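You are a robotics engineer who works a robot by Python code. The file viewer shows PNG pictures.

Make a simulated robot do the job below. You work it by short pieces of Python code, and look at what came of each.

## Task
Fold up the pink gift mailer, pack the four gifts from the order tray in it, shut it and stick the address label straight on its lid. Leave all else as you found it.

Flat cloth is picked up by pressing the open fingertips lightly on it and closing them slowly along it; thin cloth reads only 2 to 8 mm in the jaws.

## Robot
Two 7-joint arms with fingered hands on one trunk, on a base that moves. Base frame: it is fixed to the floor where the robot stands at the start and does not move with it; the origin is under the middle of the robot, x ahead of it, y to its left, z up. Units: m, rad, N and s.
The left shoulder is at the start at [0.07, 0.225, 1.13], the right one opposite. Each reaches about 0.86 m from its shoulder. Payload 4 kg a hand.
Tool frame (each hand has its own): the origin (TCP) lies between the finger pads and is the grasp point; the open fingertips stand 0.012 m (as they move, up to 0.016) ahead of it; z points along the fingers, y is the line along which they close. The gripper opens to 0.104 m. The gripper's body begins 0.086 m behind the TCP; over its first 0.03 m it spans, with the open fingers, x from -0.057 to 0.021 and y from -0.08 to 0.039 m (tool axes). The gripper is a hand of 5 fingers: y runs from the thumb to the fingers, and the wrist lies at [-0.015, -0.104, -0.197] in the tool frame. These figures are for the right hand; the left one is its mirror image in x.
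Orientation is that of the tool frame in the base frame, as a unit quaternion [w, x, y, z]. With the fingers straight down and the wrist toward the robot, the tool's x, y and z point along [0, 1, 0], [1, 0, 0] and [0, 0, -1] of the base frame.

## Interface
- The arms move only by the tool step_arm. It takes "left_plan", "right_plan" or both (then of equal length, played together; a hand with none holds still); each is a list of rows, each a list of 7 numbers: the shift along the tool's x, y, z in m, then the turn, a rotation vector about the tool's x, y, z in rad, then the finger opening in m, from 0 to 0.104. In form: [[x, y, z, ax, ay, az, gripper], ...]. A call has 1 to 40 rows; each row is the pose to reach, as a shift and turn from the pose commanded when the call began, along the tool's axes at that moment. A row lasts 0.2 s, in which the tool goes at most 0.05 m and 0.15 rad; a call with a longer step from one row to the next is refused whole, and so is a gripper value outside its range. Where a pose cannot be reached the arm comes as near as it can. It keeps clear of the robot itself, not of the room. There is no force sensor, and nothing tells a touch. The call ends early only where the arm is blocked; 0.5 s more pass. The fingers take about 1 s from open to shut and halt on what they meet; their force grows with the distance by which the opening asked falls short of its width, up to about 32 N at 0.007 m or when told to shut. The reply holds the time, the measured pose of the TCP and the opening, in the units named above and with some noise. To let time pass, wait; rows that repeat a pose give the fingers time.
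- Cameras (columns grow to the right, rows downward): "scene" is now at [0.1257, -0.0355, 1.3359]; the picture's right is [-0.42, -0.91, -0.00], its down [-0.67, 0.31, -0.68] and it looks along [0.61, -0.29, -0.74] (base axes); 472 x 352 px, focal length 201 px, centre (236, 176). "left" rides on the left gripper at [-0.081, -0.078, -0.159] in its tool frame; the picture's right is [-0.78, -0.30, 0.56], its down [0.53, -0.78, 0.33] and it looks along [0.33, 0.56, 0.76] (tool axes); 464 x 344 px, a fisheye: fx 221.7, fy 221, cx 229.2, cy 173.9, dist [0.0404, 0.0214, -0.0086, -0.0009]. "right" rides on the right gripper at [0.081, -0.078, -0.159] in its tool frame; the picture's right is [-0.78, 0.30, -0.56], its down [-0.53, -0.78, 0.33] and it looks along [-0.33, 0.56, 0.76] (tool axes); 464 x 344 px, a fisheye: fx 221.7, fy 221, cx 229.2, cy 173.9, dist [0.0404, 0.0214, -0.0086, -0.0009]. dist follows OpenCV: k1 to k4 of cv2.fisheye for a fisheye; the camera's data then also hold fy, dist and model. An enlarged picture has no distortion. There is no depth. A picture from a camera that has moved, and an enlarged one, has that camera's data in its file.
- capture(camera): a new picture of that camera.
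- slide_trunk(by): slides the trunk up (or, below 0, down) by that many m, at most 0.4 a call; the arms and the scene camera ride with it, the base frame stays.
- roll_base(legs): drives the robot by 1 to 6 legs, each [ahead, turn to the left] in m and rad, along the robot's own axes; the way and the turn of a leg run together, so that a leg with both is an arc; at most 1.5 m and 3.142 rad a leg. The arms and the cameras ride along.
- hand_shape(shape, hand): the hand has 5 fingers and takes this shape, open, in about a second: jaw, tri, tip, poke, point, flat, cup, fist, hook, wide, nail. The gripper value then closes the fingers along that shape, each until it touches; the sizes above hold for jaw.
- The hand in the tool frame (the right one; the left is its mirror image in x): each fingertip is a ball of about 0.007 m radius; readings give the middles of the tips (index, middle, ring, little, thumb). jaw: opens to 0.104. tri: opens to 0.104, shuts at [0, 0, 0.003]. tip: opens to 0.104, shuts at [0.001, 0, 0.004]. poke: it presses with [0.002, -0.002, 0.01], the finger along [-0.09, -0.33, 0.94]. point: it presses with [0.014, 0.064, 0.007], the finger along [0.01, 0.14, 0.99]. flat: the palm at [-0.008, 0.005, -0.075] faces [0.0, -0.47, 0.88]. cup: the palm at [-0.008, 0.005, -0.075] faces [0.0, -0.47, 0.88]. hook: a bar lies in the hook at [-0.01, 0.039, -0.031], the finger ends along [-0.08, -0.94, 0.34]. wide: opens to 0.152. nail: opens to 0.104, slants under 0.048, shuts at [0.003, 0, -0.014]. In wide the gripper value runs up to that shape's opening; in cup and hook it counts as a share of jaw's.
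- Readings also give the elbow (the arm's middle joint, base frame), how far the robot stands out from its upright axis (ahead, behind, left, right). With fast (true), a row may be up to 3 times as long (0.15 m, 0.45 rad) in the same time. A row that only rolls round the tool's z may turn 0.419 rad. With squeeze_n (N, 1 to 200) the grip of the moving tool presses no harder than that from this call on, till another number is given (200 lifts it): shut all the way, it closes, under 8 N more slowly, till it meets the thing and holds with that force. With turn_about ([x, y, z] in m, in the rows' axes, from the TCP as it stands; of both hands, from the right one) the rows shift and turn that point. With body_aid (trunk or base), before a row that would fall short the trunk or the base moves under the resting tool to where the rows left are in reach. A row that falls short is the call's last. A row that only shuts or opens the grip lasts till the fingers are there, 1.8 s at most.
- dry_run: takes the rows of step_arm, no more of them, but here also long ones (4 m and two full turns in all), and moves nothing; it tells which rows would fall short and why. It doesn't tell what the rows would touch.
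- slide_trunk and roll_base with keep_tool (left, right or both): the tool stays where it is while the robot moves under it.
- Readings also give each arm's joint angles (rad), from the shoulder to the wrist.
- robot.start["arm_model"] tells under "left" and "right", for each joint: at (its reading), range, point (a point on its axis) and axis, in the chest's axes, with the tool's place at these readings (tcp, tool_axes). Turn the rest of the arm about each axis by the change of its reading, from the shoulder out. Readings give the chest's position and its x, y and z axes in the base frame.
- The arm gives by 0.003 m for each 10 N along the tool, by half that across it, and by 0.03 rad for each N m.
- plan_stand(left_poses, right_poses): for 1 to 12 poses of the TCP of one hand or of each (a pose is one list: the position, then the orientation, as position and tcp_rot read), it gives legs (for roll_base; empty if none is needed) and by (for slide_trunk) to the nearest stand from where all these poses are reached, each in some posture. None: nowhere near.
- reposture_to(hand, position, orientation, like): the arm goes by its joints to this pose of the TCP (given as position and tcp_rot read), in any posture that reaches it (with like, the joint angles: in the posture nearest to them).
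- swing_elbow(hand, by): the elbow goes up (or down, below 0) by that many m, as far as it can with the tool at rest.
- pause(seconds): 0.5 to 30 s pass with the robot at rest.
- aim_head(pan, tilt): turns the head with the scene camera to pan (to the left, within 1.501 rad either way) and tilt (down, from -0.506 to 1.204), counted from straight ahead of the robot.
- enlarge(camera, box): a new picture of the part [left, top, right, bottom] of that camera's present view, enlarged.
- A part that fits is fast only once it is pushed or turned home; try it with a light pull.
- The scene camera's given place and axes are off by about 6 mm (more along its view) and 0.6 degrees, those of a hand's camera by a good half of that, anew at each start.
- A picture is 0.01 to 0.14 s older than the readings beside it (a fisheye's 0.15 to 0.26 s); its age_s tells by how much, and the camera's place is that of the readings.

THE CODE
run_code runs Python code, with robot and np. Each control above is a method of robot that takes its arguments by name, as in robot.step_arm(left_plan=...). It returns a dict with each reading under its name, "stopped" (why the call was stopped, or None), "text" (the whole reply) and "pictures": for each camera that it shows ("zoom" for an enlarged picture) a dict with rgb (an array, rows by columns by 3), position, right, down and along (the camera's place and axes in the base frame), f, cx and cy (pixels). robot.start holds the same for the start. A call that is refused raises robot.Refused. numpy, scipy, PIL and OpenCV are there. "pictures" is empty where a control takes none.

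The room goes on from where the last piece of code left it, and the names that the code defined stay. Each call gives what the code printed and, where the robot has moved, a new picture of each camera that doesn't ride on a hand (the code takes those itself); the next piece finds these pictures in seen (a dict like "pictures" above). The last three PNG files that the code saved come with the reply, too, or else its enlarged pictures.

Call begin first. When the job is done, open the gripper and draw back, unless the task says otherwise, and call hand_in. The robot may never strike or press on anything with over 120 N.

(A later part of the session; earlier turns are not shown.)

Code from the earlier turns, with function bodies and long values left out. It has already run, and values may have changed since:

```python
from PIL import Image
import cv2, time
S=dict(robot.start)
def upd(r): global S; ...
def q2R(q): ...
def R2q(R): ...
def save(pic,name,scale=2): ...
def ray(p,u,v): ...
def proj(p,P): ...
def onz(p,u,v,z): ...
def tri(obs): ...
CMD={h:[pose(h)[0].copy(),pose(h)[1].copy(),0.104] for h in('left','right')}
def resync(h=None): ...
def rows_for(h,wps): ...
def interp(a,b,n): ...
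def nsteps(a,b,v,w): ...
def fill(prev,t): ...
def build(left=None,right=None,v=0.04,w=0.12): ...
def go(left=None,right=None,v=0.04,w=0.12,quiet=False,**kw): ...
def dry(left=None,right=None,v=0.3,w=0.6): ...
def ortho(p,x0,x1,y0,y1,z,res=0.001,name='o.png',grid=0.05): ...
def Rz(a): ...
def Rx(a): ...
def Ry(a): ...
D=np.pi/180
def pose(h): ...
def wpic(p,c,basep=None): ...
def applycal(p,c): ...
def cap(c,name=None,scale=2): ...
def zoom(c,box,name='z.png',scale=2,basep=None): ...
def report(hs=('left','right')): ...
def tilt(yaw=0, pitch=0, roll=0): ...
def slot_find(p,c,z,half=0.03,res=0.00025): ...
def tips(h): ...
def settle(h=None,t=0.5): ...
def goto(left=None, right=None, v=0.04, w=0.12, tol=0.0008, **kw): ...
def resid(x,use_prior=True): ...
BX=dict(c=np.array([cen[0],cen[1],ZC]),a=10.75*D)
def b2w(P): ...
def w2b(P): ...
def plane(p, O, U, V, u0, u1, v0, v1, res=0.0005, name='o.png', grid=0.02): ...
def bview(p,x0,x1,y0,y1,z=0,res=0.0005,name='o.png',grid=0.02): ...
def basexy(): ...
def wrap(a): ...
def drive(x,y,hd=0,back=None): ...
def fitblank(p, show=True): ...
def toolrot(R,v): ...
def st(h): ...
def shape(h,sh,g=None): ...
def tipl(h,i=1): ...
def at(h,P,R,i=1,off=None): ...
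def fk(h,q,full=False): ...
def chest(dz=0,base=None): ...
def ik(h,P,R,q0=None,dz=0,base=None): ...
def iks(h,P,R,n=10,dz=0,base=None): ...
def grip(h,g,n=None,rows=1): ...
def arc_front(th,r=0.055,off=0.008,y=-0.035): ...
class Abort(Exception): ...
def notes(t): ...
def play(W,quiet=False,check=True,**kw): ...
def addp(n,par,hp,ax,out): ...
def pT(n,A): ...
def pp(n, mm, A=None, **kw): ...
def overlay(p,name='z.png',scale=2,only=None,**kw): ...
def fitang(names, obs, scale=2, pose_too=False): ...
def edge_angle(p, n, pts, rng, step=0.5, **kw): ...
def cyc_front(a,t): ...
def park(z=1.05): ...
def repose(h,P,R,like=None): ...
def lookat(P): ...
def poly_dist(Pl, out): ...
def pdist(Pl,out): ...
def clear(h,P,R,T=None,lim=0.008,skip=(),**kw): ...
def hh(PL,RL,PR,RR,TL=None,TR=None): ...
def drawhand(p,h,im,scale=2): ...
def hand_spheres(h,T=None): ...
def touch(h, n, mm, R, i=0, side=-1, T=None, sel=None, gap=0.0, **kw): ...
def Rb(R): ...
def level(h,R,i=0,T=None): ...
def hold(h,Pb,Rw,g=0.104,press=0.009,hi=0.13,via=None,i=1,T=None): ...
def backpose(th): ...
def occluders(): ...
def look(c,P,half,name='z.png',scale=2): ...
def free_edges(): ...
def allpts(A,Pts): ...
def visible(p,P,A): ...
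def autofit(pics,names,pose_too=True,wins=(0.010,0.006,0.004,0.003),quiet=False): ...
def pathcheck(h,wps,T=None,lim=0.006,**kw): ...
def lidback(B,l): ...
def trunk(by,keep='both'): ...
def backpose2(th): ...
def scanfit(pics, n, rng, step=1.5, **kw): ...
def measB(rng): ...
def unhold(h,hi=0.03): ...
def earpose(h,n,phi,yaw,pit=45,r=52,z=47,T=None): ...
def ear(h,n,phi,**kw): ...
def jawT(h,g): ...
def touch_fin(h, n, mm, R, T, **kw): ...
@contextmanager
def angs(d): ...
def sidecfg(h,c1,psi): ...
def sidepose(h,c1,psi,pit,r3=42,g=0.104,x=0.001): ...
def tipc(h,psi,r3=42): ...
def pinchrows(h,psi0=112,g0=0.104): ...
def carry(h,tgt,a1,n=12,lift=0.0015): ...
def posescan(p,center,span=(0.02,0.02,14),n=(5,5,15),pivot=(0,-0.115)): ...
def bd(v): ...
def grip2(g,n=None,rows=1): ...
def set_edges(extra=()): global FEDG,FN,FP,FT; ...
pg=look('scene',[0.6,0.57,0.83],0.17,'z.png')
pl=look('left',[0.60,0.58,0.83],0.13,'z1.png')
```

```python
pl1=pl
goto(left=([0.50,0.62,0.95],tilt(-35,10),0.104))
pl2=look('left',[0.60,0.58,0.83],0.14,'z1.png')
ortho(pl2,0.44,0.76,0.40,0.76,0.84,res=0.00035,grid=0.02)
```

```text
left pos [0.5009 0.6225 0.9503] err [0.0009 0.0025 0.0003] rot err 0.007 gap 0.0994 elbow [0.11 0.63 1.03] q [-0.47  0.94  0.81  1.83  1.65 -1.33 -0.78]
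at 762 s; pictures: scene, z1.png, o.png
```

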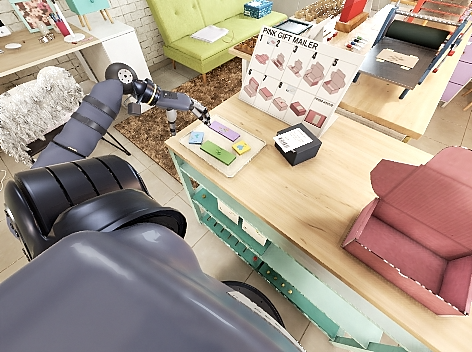

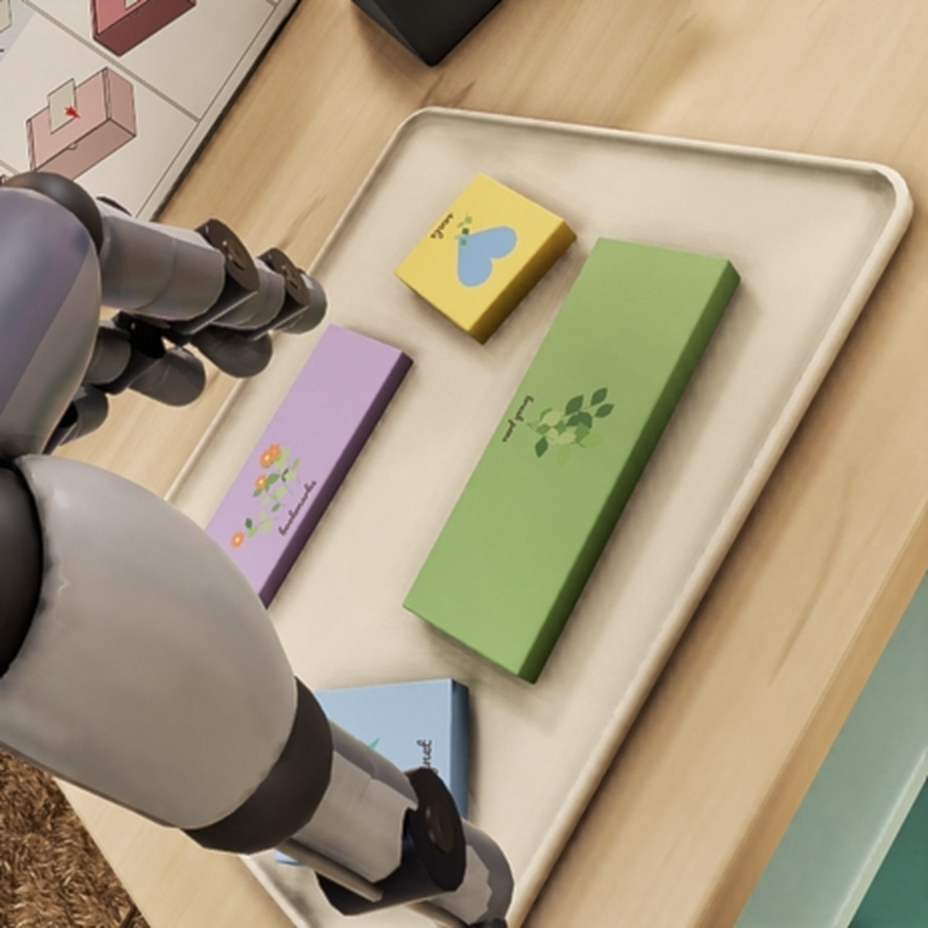

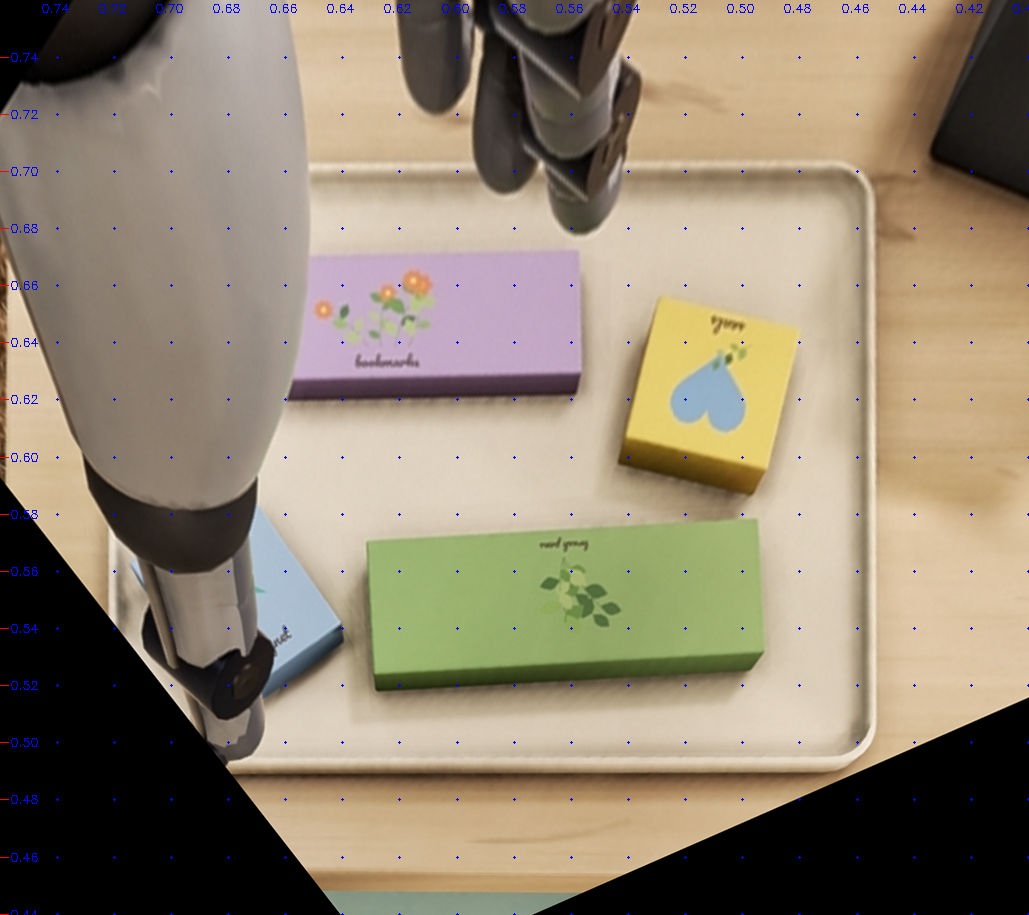

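```python
def px(u,v,s=2): return ((u+0.5)/s-0.5,(v+0.5)/s-0.5)
for nm,a,b in[('green top far-right',(701,331),(598,238)),('green top near-right',(801,489),(728,260)),('green bottom near-right',(805,491),(740,281)),
              ('yellow top far-left',(503,172),(394,272)),('yellow top far-right',(645,120),(481,173)),('yellow top near-left',(528,315),(472,331)),('yellow bottom near-left',(542,325),(483,344)),
              ('purple top far-right',(426,176),(331,323)),('purple top near-right',(470,277),(404,351)),('purple bottom near-right',(478,284),(413,361))]:
    print(nm,tri([(pl1,*px(*a)),(pl2,*px(*b))]))
def o2w(p,c,r,z): 
    P=np.array([0.76-r*0.00035,0.76-c*0.00035,0.84]); o=p['position']; return o+(P-o)*(z-o[2])/(0.84-o[2])
print('blue',[o2w(pl1,132,553,0.837),o2w(pl1,232,694,0.837),o2w(pl2,342,625,0.837)],[o2w(pg,*q,0.837) for q in((142,561),(256,483),(357,620),(242,703))])
print('green',[o2w(pl2,*q,0.8355) for q in((367,541),(757,519),(763,652),(374,674))])
print('purple',[o2w(pg,*q,0.833) for q in((209,251),(601,245),(602,368),(210,374))],[o2w(pl2,*q,0.833) for q in((579,250),(581,373))])
```

```text
green top far-right (array([0.5809, 0.4948, 0.8379]), [0.0005, 0.0005])
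green top near-right (array([0.5338, 0.4915, 0.8373]), [0.0, 0.0])
green bottom near-right (array([0.5343, 0.4925, 0.826 ]), [0.0007, 0.0007])
yellow top far-left (array([0.6607, 0.5285, 0.8372]), [0.0012, 0.0012])
yellow top far-right (array([0.6479, 0.4793, 0.8374]), [0.0011, 0.0011])
yellow top near-left (array([0.6113, 0.5401, 0.8358]), [0.0019, 0.0019])
yellow bottom near-left (array([0.6105, 0.5406, 0.8273]), [0.0012, 0.0012])
purple top far-right (array([0.6793, 0.5565, 0.8347]), [0.0009, 0.0009])
purple top near-right (array([0.6359, 0.5554, 0.8338]), [0.0007, 0.0007])
purple bottom near-right (array([0.6354, 0.5562, 0.8274]), [0.0008, 0.0008])
blue [array([0.5673, 0.7168, 0.837 ]), array([0.5174, 0.6815, 0.837 ]), array([0.5432, 0.6406, 0.837 ])] [array([0.5651, 0.7126, 0.837 ]), array([0.5925, 0.6725, 0.837 ]), array([0.5444, 0.637 , 0.837 ]), array([0.5152, 0.6774, 0.837 ])]
green [array([0.5742, 0.6319, 0.8355]), array([0.582 , 0.493 , 0.8355]), array([0.5346, 0.4908, 0.8355]), array([0.5268, 0.6294, 0.8355])]
purple [array([0.6767, 0.6919, 0.833 ]), array([0.6788, 0.5533, 0.833 ]), array([0.6353, 0.553 , 0.833 ]), array([0.6332, 0.6915, 0.833 ])] [array([0.6808, 0.5558, 0.833 ]), array([0.6365, 0.5551, 0.833 ])]
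at 762 s; pictures: none, as the robot has not moved
```

```python
GIFT={'green':dict(c=[0.5545,0.561],a=3.2,w=0.0475,t=0.011),'purple':dict(c=[0.657,0.6245],a=0.9,w=0.044,t=0.008),
      'yellow':dict(c=[0.6297,0.5097],a=-13.5,w=0.0505,t=0.010),'blue':dict(c=[0.5555,0.6787],a=35,w=0.061,t=0.012)}
ZTR=0.826
shape('left','tri'); resync('left')
def pre_pick(n,side=0.0,extra=0.012):
    G=GIFT[n]; R=tilt(G['a']); c=np.array([*G['c'],ZTR])+R[:,0]*side; g=G['w']+extra
    goto(left=(c+[0,0,0.07],R,g)); grip('left',g,rows=2)
    T=np.array(S['left_fingertips']); R=level('left',R,0,np.vstack([(T[0]+T[1])/2,T[1:]]))
    mid=((T[0]+T[1])/2+T[4])/2; P=c-R@mid*[1,1,0]; P[2]=ZTR+0.007-(T[[0,1,4]]@R.T)[:,2].min()
    goto(left=(P+[0,0,0.018],R,g),v=0.02)
    return P,R
def showtips(P,name='z.png'):
    p=look('left',P,0.075,None); im=np.array(Image.fromarray(p['rgb']).resize((928,928),Image.LANCZOS))
    for t in tips('left')[[0,1,4]]:
        Q=np.array([[t[0]+0.007*np.cos(a),t[1]+0.007*np.sin(a),P[2]] for a in np.linspace(0,6.28,20)]); cv2.polylines(im,[np.round(proj(p,Q)*2).astype(np.int32)],True,(255,0,0),1,cv2.LINE_AA)
    Image.fromarray(im).save(name)
Pk,Rk=pre_pick('green'); showtips(np.array([*GIFT['green']['c'],0.834]))
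```

```text
left tri [[-0.0082, 0.0589, 0.0027], [0.0099, 0.0591, 0.0042], [0.0263, -0.0076, -0.0501], [0.0366, -0.0074, -0.0563], [0.0001, -0.0588, 0.0024]] 0.0976
left pos [0.5542 0.5603 0.8956] err [-0.0003 -0.0007 -0.0004] rot err 0.006 gap 0.0593 elbow [0.15 0.64 1.04] q [-0.29  1.03  0.3   2.07  0.87 -1.18  0.38]
left gap 0.0591 [[-0.0087, 0.0374, 0.0038], [0.0087, 0.0366, 0.0038], [0.0258, -0.0069, -0.056], [0.0377, -0.0077, -0.0616], [0.0002, -0.038, 0.0029]]
left pos [0.555  0.5606 0.855 ] err [ 0.     -0.0003  0.0006] rot err 0.007 gap 0.0591 elbow [0.14 0.63 1.02] q [-0.32  0.97  0.25  2.02  0.78 -1.08  0.35]
at 768 s; pictures: scene, z.png
```

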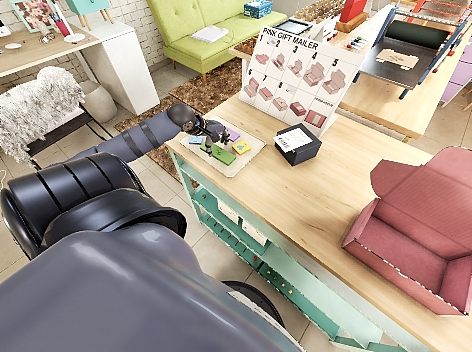

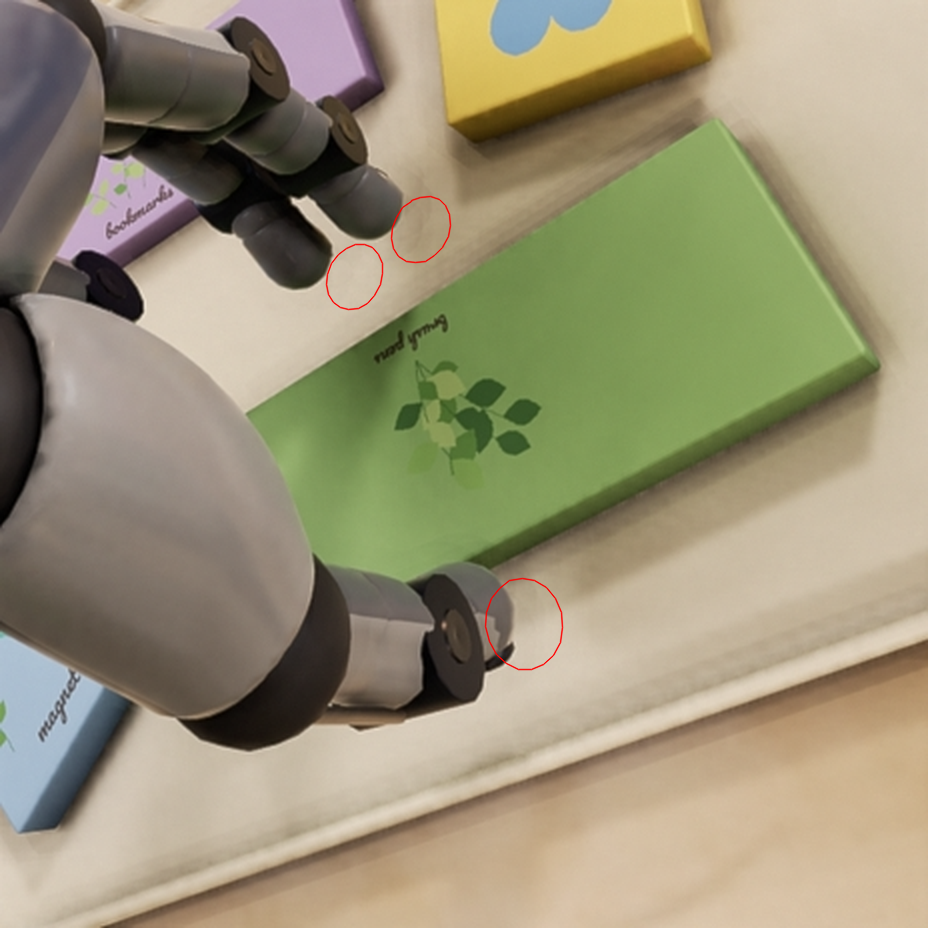

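```python
def pick(P,R,n=8,dz=0.0):
    e=pose('left')[0]-CMD['left'][0]
    go(left=(P-e*[0,0,1]+[0,0,dz],R),v=0.006,quiet=True); print('tip z over tray',((tips('left')[[0,1,4],2]-0.007-ZTR)*1000).round(1),'err',((pose('left')[0]-CMD['left'][0])*1000).round(1))
    grip('left',0.0,n,rows=3); print('tip z over tray',((tips('left')[[0,1,4],2]-0.007-ZTR)*1000).round(1))
    zg=pose('left')[0][2]-ZTR
    go(left=(CMD['left'][0]+[0,0,0.02],),v=0.005,quiet=True); go(left=(CMD['left'][0]+[0,0,0.04],),v=0.015,quiet=True); print('gap',S['left_finger_gap']); resync('left')
    look('left',pose('left')[0],0.08,'z.png'); look('scene',pose('left')[0],0.1,'z1.png'); return zg
zg=pick(Pk,Rk); print(zg)
```

```text
tip z over tray [0.3 0.4 0.3] err [-0.2  2.8  1. ]
left gap 0.0429 [[-0.0086, 0.0269, 0.0042], [0.0088, 0.0278, 0.0039], [0.0238, -0.0076, -0.0627], [0.0356, -0.0084, -0.0681], [-0.0008, -0.0317, 0.0035]]
tip z over tray [-0.3  0.1 -0.3]
gap 0.0425
0.010600000000000054
at 774 s; pictures: scene, z.png, z1.png
```

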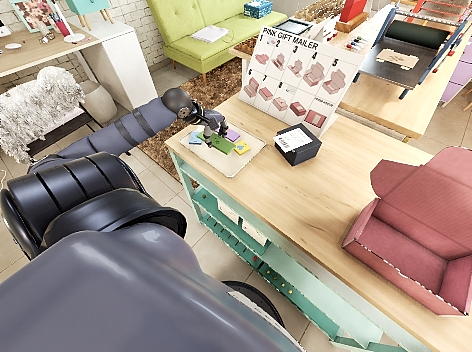

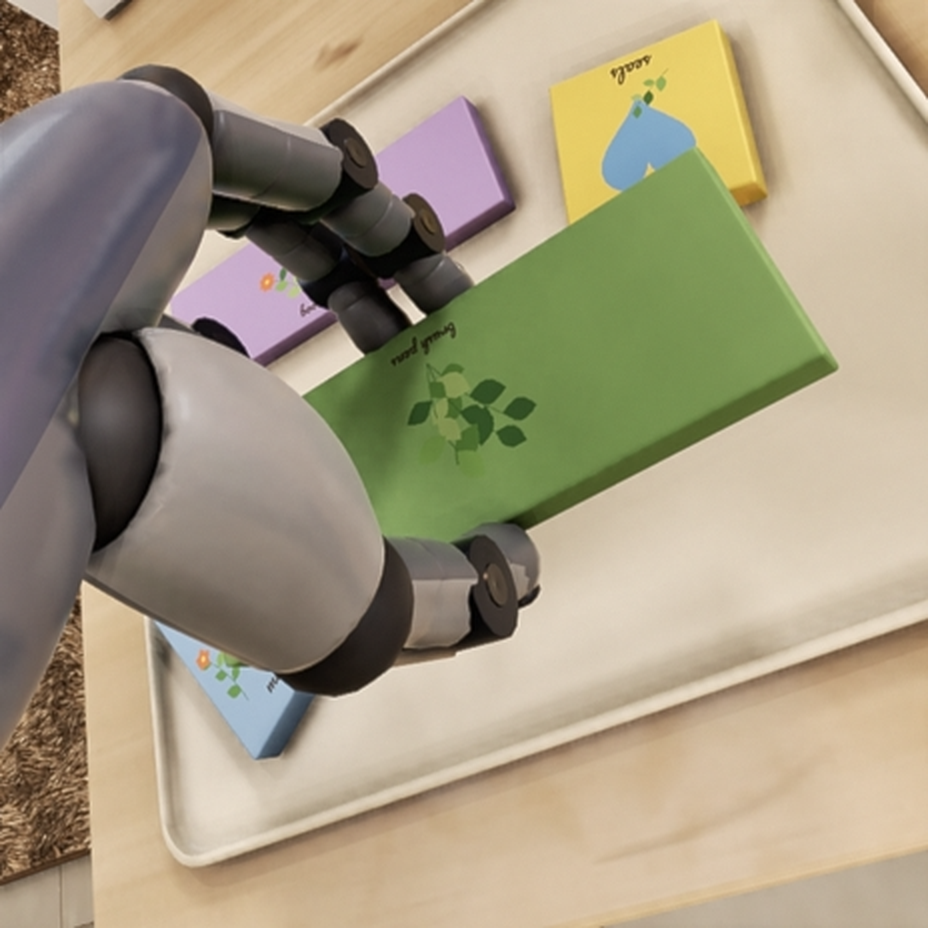

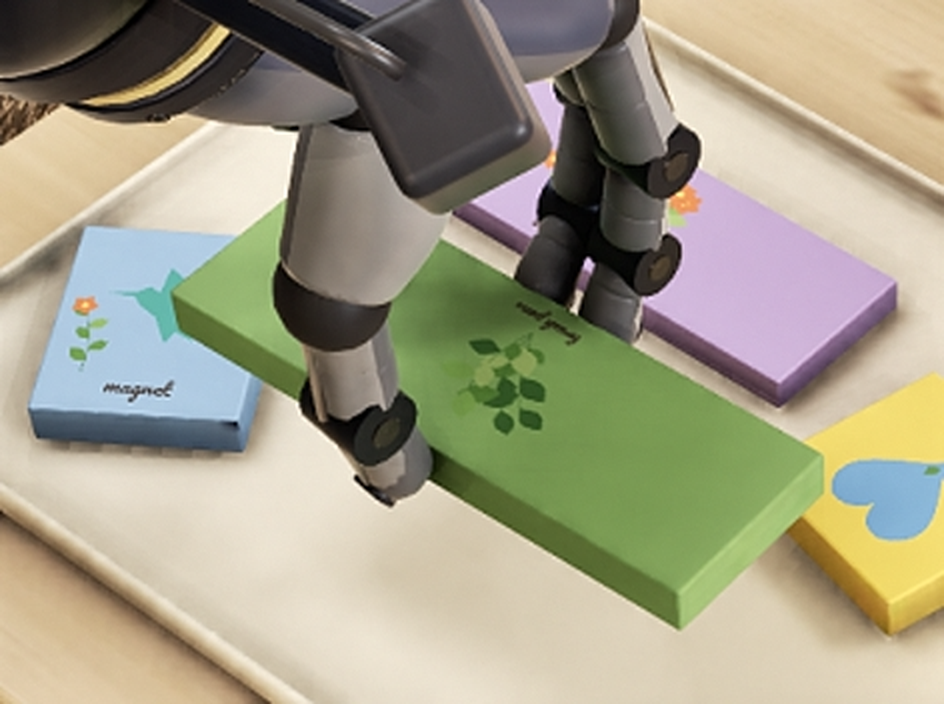

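```python
lookat(b2w([0,0.05,0.05]))
pz=look('scene',b2w([0.02,0.0,0.1]),0.26,None); autofit([pz],['F','B','lid'],wins=(0.008,0.006,0.004)); overlay(pz,'z1.png')
def carry_gift(n,xy,zs):
    G=GIFT[n]; Rp=Rz(BX['a']-G['a']*D)@CMD['left'][1]; p=CMD['left'][0]; Pt=b2w([xy[0]+0.002,xy[1],zs+zg])
    wps=[([p[0]-0.02,p[1]-0.02,0.97],),([0.565,0.25,0.97],Rp),([0.575,Pt[1],0.96],Rp),([Pt[0],Pt[1],0.935],Rp)]
    pathcheck('left',wps[1:]); goto(left=wps,v=0.03); print('gap',S['left_finger_gap'],clear('left',Pt,Rp,jawT('left',G['w']+0.012),0.015,skip=('base','table')))
    return Pt,Rp
Pt,Rp=carry_gift('green',(0.002,0),0.0)
look('left',pose('left')[0]-[0,0,0.04],0.14,'z.png')
```

```text
{'F': 85.7, 'B': 89.7, 'lid': -3.4} [ 0.6054 -0.0611] -1.2 n 213 med 0.59
path 46 rows; clear
left pos [ 0.6105 -0.0587  0.9362] err [0.001  0.0025 0.0012] rot err 0.006 gap 0.0421 elbow [0.49 0.27 1.13] q [ 1.33 -0.19 -1.54  1.39  0.67 -1.6   1.55]
gap 0.0421 [('B', 'middle1', 8), ('lid', 'middle1', 14)]
at 782 s; pictures: scene, z1.png, z.png
```

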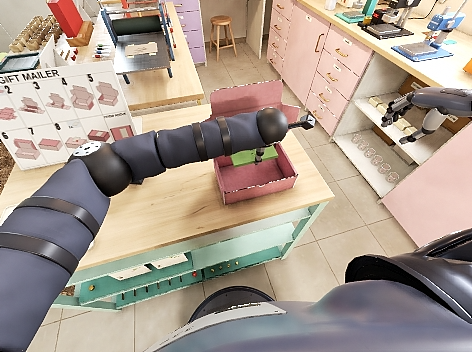

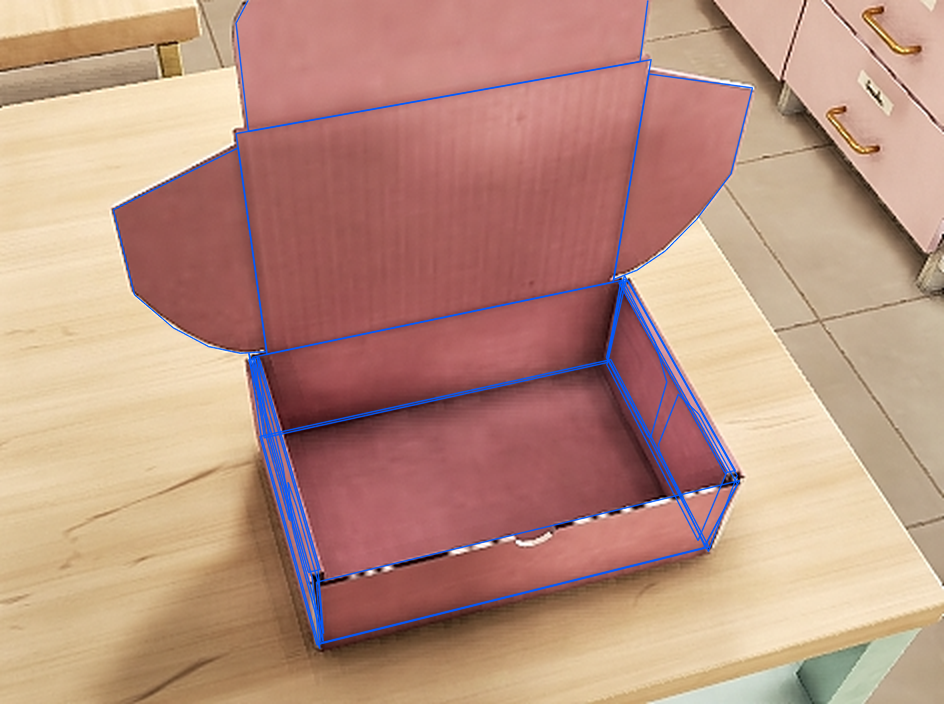

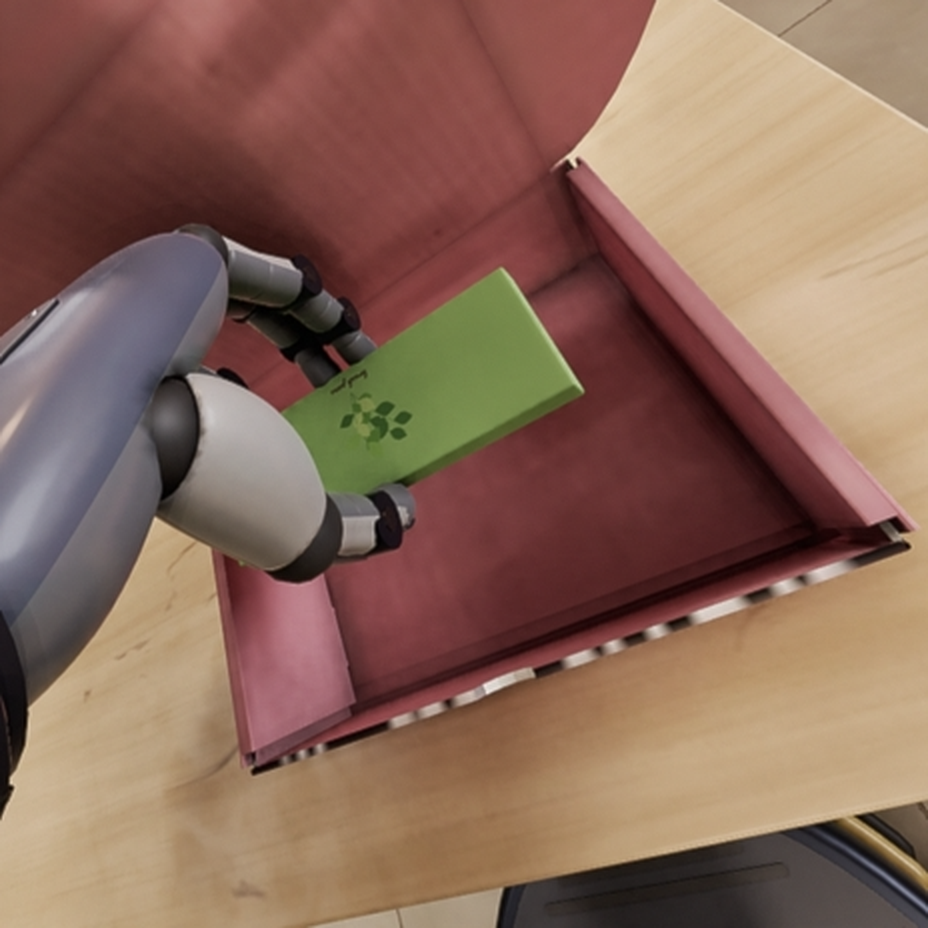

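```python
def place(n,Pt,Rp):
    Pt=Pt+[-0.002,0,0]
    goto(left=(Pt+[0,0,0.012],Rp),v=0.02); e=pose('left')[0]-CMD['left'][0]
    go(left=(Pt-e*[0,0,1]+[0,0,0.0005],),v=0.004,quiet=True); st('left')
    grip('left',GIFT[n]['w']+0.010,rows=3); resync('left')
    go(left=(CMD['left'][0]+[0,0,0.02],),v=0.008,quiet=True); go(left=(CMD['left'][0]+[-0.01,0,0.085],),v=0.02,quiet=True); resync('left')
    look('left',b2w([0,0,0.02]),0.13,'z1.png')
def back_to_tray():
    p=CMD['left'][0]; goto(left=[([0.57,p[1],0.965],),([0.56,0.25,0.97],),([0.57,0.5,0.95],)])
place('green',Pt,Rp); back_to_tray()
Pk,Rk=pre_pick('purple'); showtips(np.array([*GIFT['purple']['c'],0.833]))
```

```text
left pos [ 0.6099 -0.0604  0.8457] err [0.0025 0.0007 0.0006] rot err 0.008 gap 0.0421 elbow [0.47 0.27 1.07] q [ 1.17 -0.21 -1.63  1.28  0.52 -1.47  1.58]
left cmd [ 0.6074 -0.0611  0.833 ] err [ 0.2691 -0.2514  2.4   ] rot [-0.007  0.003 -0.002] tipz [ 2.1  2.4 71.6 75.9  2.7]
left gap 0.0581 [[-0.008, 0.0341, 0.004], [0.0092, 0.034, 0.0038], [0.0247, -0.0077, -0.0556], [0.037, -0.008, -0.0624], [-0.0003, -0.0389, 0.0034]]
left pos [0.5702 0.4993 0.9482] err [ 0.0002 -0.0007 -0.0018] rot err 0.0 gap 0.0572 elbow [0.21 0.69 1.2 ] q [ 1.29  1.56 -1.49  2.18  0.97 -0.91  0.83]
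left pos [0.6572 0.6229 0.895 ] err [ 0.0002 -0.0016 -0.001 ] rot err 0.007 gap 0.0563 elbow [0.26 0.68 1.18] q [ 1.22  1.39 -1.49  1.57  1.3  -0.68  0.34]
left gap 0.0563 [[-0.0089, 0.0347, 0.0037], [0.0098, 0.0352, 0.0029], [0.0248, -0.0066, -0.0546], [0.0363, -0.0083, -0.0611], [-0.0001, -0.0364, 0.0025]]
left pos [0.6576 0.6238 0.8541] err [-0.0001 -0.0005 -0.0002] rot err 0.006 gap 0.0563 elbow [0.27 0.68 1.17] q [ 1.13  1.36 -1.52  1.53  1.25 -0.55  0.36]
at 798 s; pictures: scene, z1.png, z.png
```

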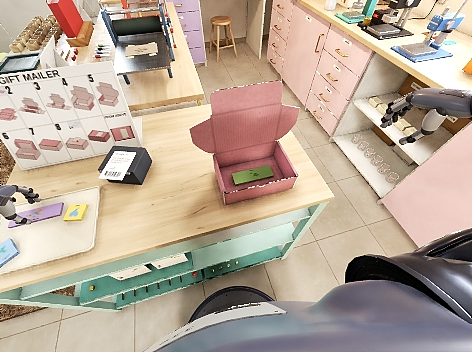

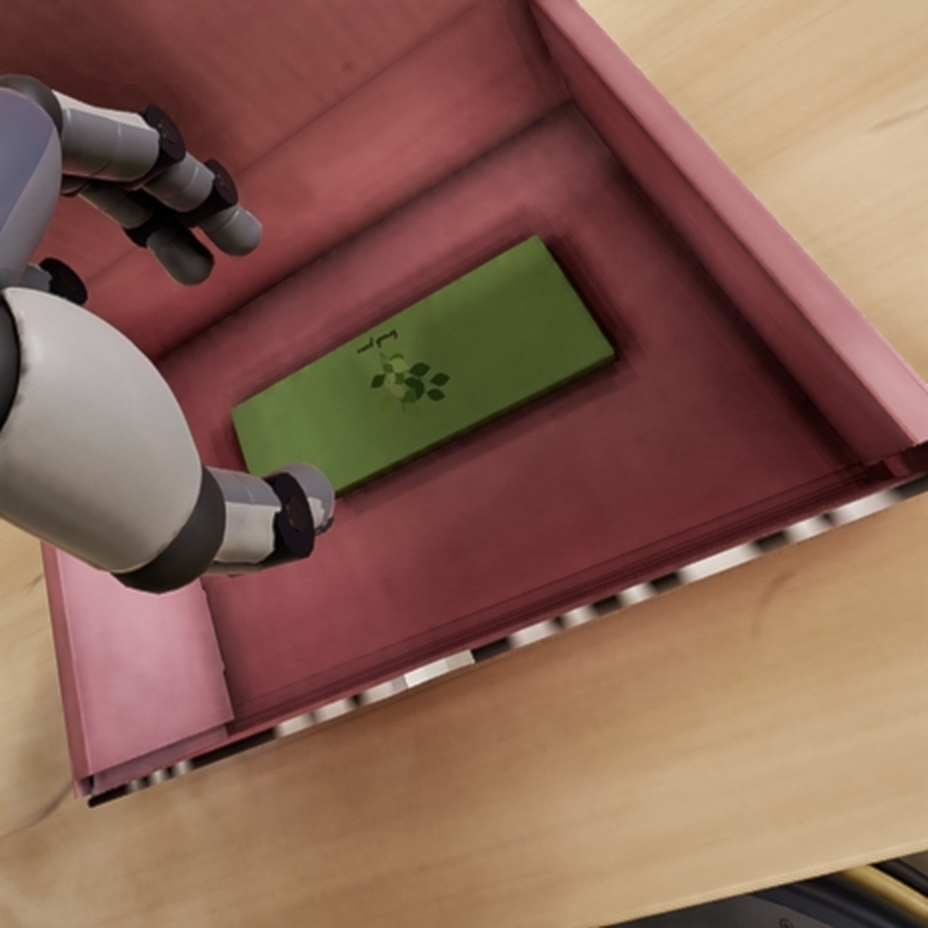

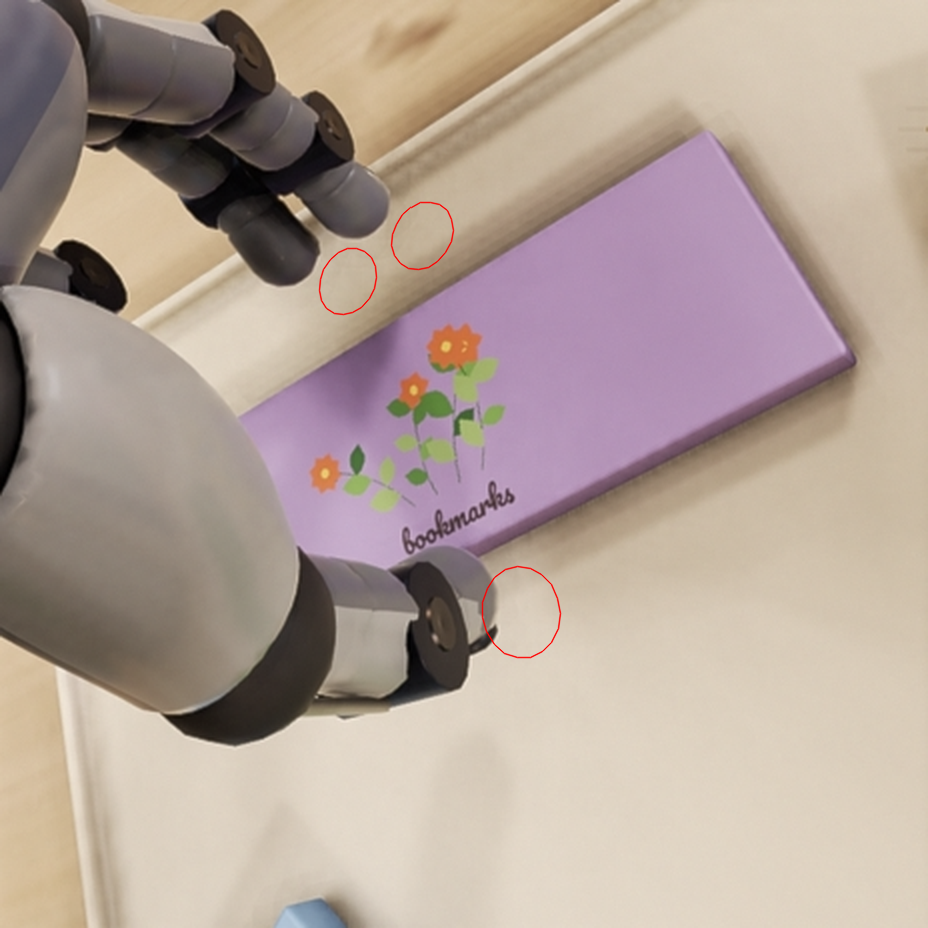

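```python
ZTR=0.8243; Pk=Pk-[0,0,0.0017]
zg=pick(Pk,Rk); print(zg)
```

```text
tip z over tray [1.3 2.  1.3] err [ 1.3 -1.8  0.9]
left gap 0.0395 [[-0.0092, 0.0249, 0.0046], [0.0084, 0.0265, 0.0046], [0.0251, -0.0074, -0.0605], [0.0359, -0.0079, -0.0659], [0.0005, -0.0294, 0.0033]]
tip z over tray [0.8 0.8 1.3]
gap 0.0395
0.01200000000000001
at 803 s; pictures: scene, z.png, z1.png
```

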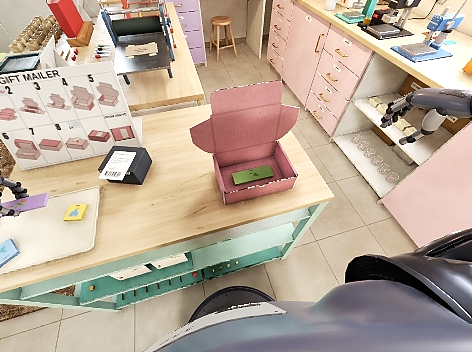

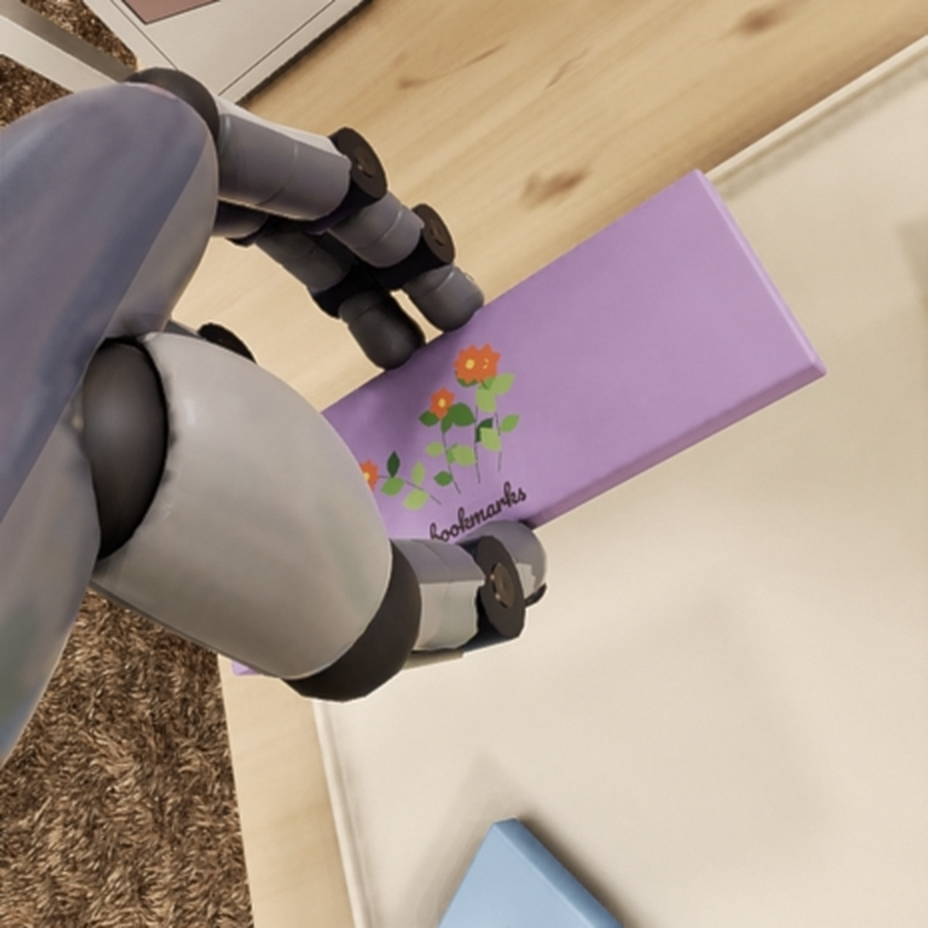

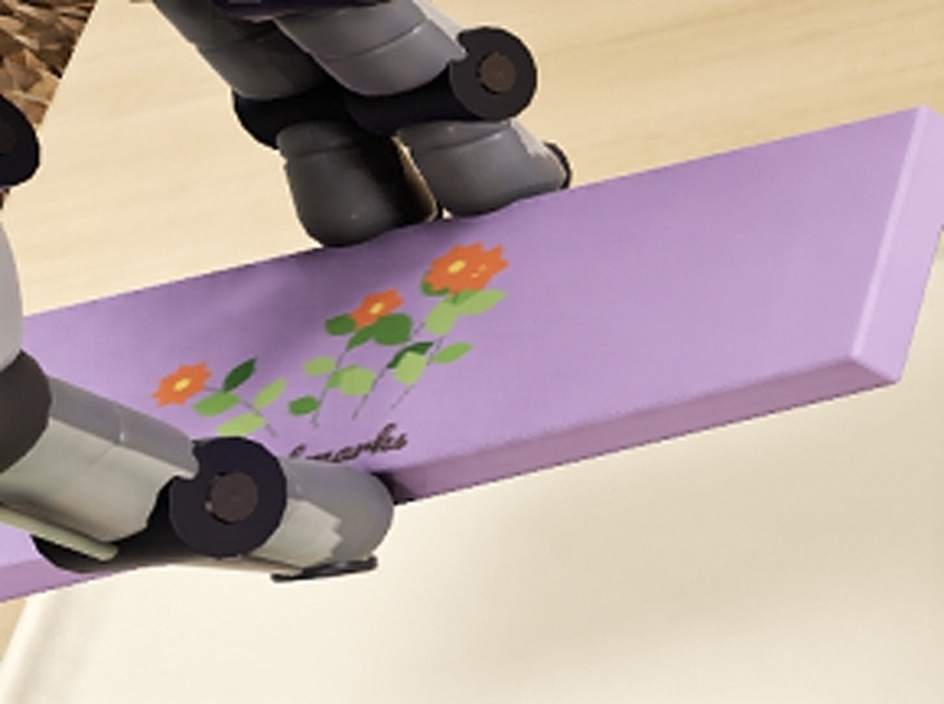

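```python
Pt,Rp=carry_gift('purple',(0.002,0),0.012)
if S['left_finger_gap']>0.03:
    place('purple',Pt,Rp); back_to_tray()
    Pk,Rk=pre_pick('yellow'); showtips(np.array([*GIFT['yellow']['c'],0.833]))
```

```text
path 51 rows; clear
left pos [ 0.6117 -0.0618  0.9352] err [ 0.0023 -0.0007  0.0002] rot err 0.008 gap 0.0395 elbow [0.49 0.27 1.14] q [ 1.35 -0.2  -1.57  1.38  0.7  -1.56  1.57]
gap 0.0395 [('B', 'middle1', 9), ('lid', 'middle1', 9)]
left pos [ 0.6076 -0.0598  0.858 ] err [ 0.0001  0.0014 -0.0005] rot err 0.005 gap 0.0394 elbow [0.48 0.27 1.08] q [ 1.19 -0.2  -1.63  1.31  0.54 -1.48  1.58]
left cmd [ 0.6074 -0.0611  0.8475] err [ 0.4814  0.6678 -0.9   ] rot [-0.003 -0.002  0.003] tipz [13.  15.2 82.5 87.7 13.2]
left gap 0.0538 [[-0.0096, 0.0339, 0.0044], [0.0094, 0.0344, 0.0037], [0.0249, -0.0075, -0.0558], [0.036, -0.0084, -0.0616], [-0.0001, -0.0348, 0.0032]]
left pos [0.5727 0.5    0.9508] err [ 0.0027 -0.      0.0008] rot err 0.0 gap 0.0538 elbow [0.21 0.68 1.2 ] q [ 1.23  1.56 -1.44  2.18  0.98 -0.9   0.82]
left pos [0.6309 0.509  0.8947] err [ 0.0012 -0.0007  0.0004] rot err 0.005 gap 0.0623 elbow [0.26 0.67 1.18] q [ 1.17  1.37 -1.47  1.85  1.16 -0.7   0.4 ]
left gap 0.0623 [[-0.0092, 0.0376, 0.0031], [0.0099, 0.0383, 0.0041], [0.0249, -0.0075, -0.0558], [0.036, -0.0084, -0.0616], [-0.0006, -0.0382, 0.003]]
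left pos [0.63   0.5104 0.8534] err [0.0001 0.0006 0.0003] rot err 0.005 gap 0.0625 elbow [0.27 0.67 1.16] q [ 1.13  1.34 -1.55  1.8   1.07 -0.59  0.48]
at 825 s; pictures: scene, z1.png, z.png
```

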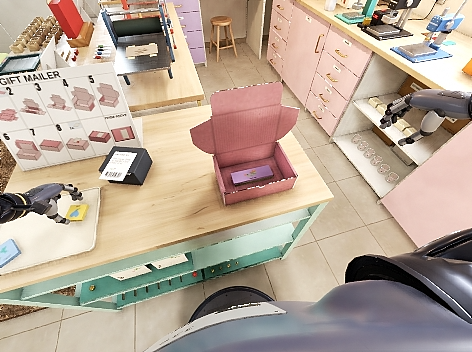

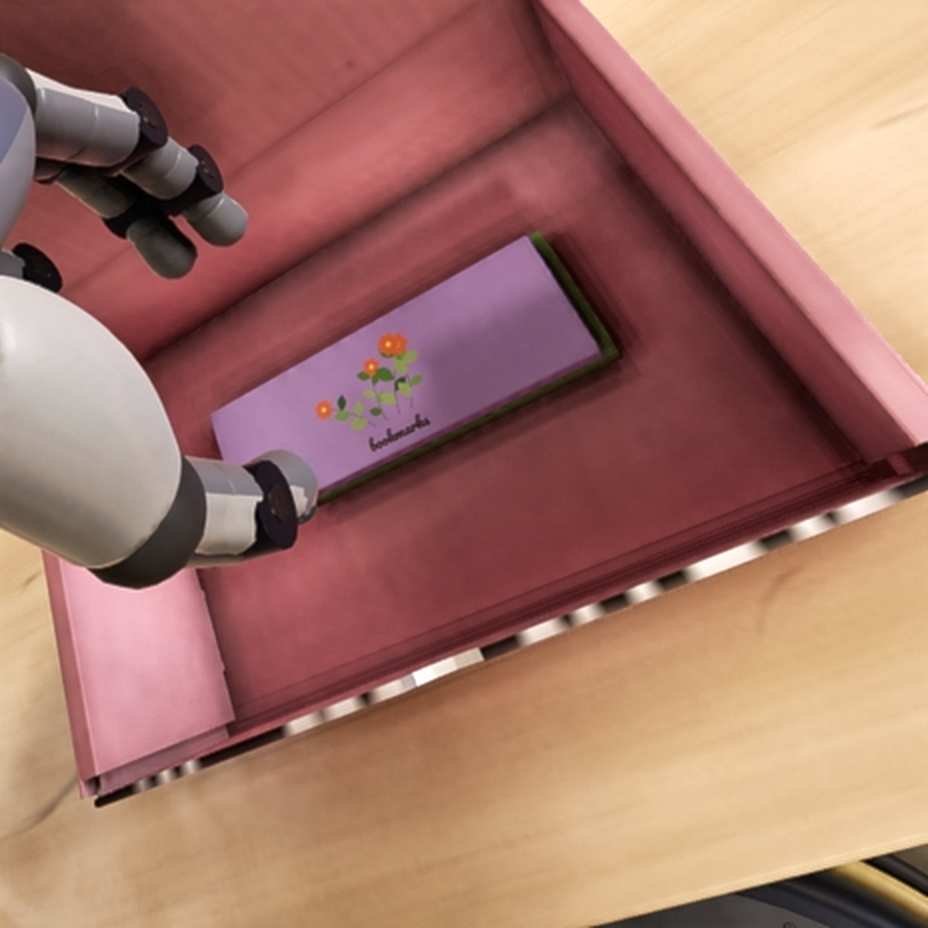

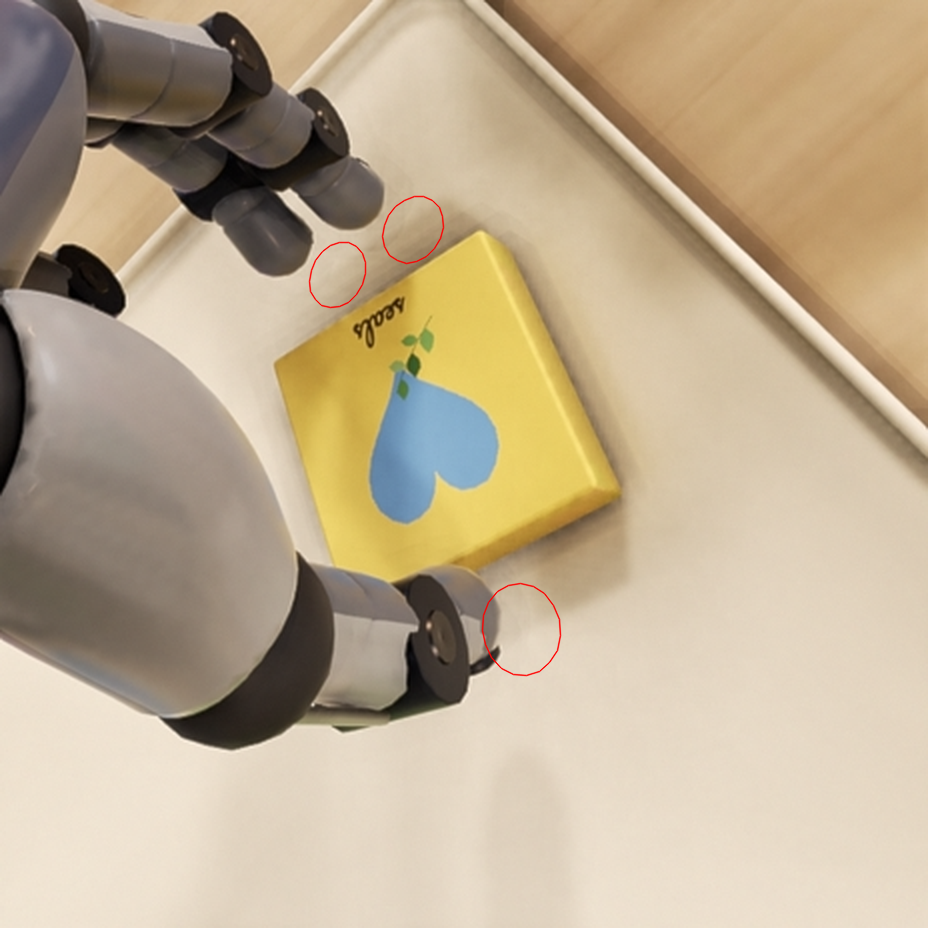

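```python
zg=pick(Pk,Rk); print(zg)
if S['left_finger_gap']>0.03:
    Pt,Rp=carry_gift('yellow',(0.002,-0.030),0.0195)
    if S['left_finger_gap']>0.03:
        place('yellow',Pt,Rp); back_to_tray()
        Pk,Rk=pre_pick('blue',side=-0.005,extra=0.010); showtips(np.array([*GIFT['blue']['c'],0.833]))
```

```text
tip z over tray [1.1 0.1 0.6] err [0.6 1.7 0.4]
left gap 0.046 [[-0.0091, 0.0293, 0.0038], [0.0084, 0.0291, 0.0045], [0.0248, -0.0056, -0.0629], [0.0357, -0.007, -0.0678], [0.0, -0.0326, 0.0032]]
tip z over tray [ 0.5 -0.3  0.5]
gap 0.0464
0.01100000000000001
path 45 rows; clear
left pos [ 0.6079 -0.0891  0.936 ] err [-0.0009  0.002   0.001 ] rot err 0.005 gap 0.0459 elbow [0.48 0.24 1.13] q [ 1.34 -0.29 -1.55  1.27  0.68 -1.57  1.55]
gap 0.0459 [('B', 'middle1', 8), ('lid', 'middle1', 7)]
left pos [ 0.6063 -0.0896  0.8664] err [-0.0005  0.0016  0.0014] rot err 0.004 gap 0.0457 elbow [0.47 0.24 1.09] q [ 1.2  -0.3  -1.62  1.19  0.56 -1.47  1.57]
left cmd [ 0.6068 -0.0911  0.8521] err [-0.5635  1.4239  3.9   ] rot [ 0.001 -0.005 -0.003] tipz [22.4 23.6 92.  96.6 23.6]
left gap 0.0617 [[-0.0087, 0.0375, 0.0043], [0.0095, 0.0375, 0.004], [0.0254, -0.0071, -0.0557], [0.0364, -0.0079, -0.0619], [-0.0007, -0.0389, 0.0027]]
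left pos [0.571  0.4997 0.951 ] err [ 0.001  -0.0003  0.001 ] rot err 0.0 gap 0.0614 elbow [0.21 0.69 1.2 ] q [ 1.24  1.55 -1.45  2.18  0.98 -0.92  0.83]
left pos [0.5589 0.674  0.8947] err [ 0.0006 -0.0006  0.0004] rot err 0.003 gap 0.0723 elbow [0.18 0.69 1.21] q [ 1.12  1.64 -1.5   1.89  0.83 -0.88  1.23]
left gap 0.0723 [[-0.0093, 0.0419, 0.0045], [0.0084, 0.0428, 0.0037], [0.0254, -0.0071, -0.0557], [0.0364, -0.0079, -0.0619], [-0.0003, -0.0429, 0.003]]
left pos [0.5569 0.6757 0.8537] err [-0.0014  0.0007  0.0004] rot err 0.008 gap 0.0724 elbow [0.19 0.69 1.2 ] q [ 1.06  1.6  -1.55  1.85  0.7  -0.8   1.36]
at 854 s; pictures: scene, z1.png, z.png
```

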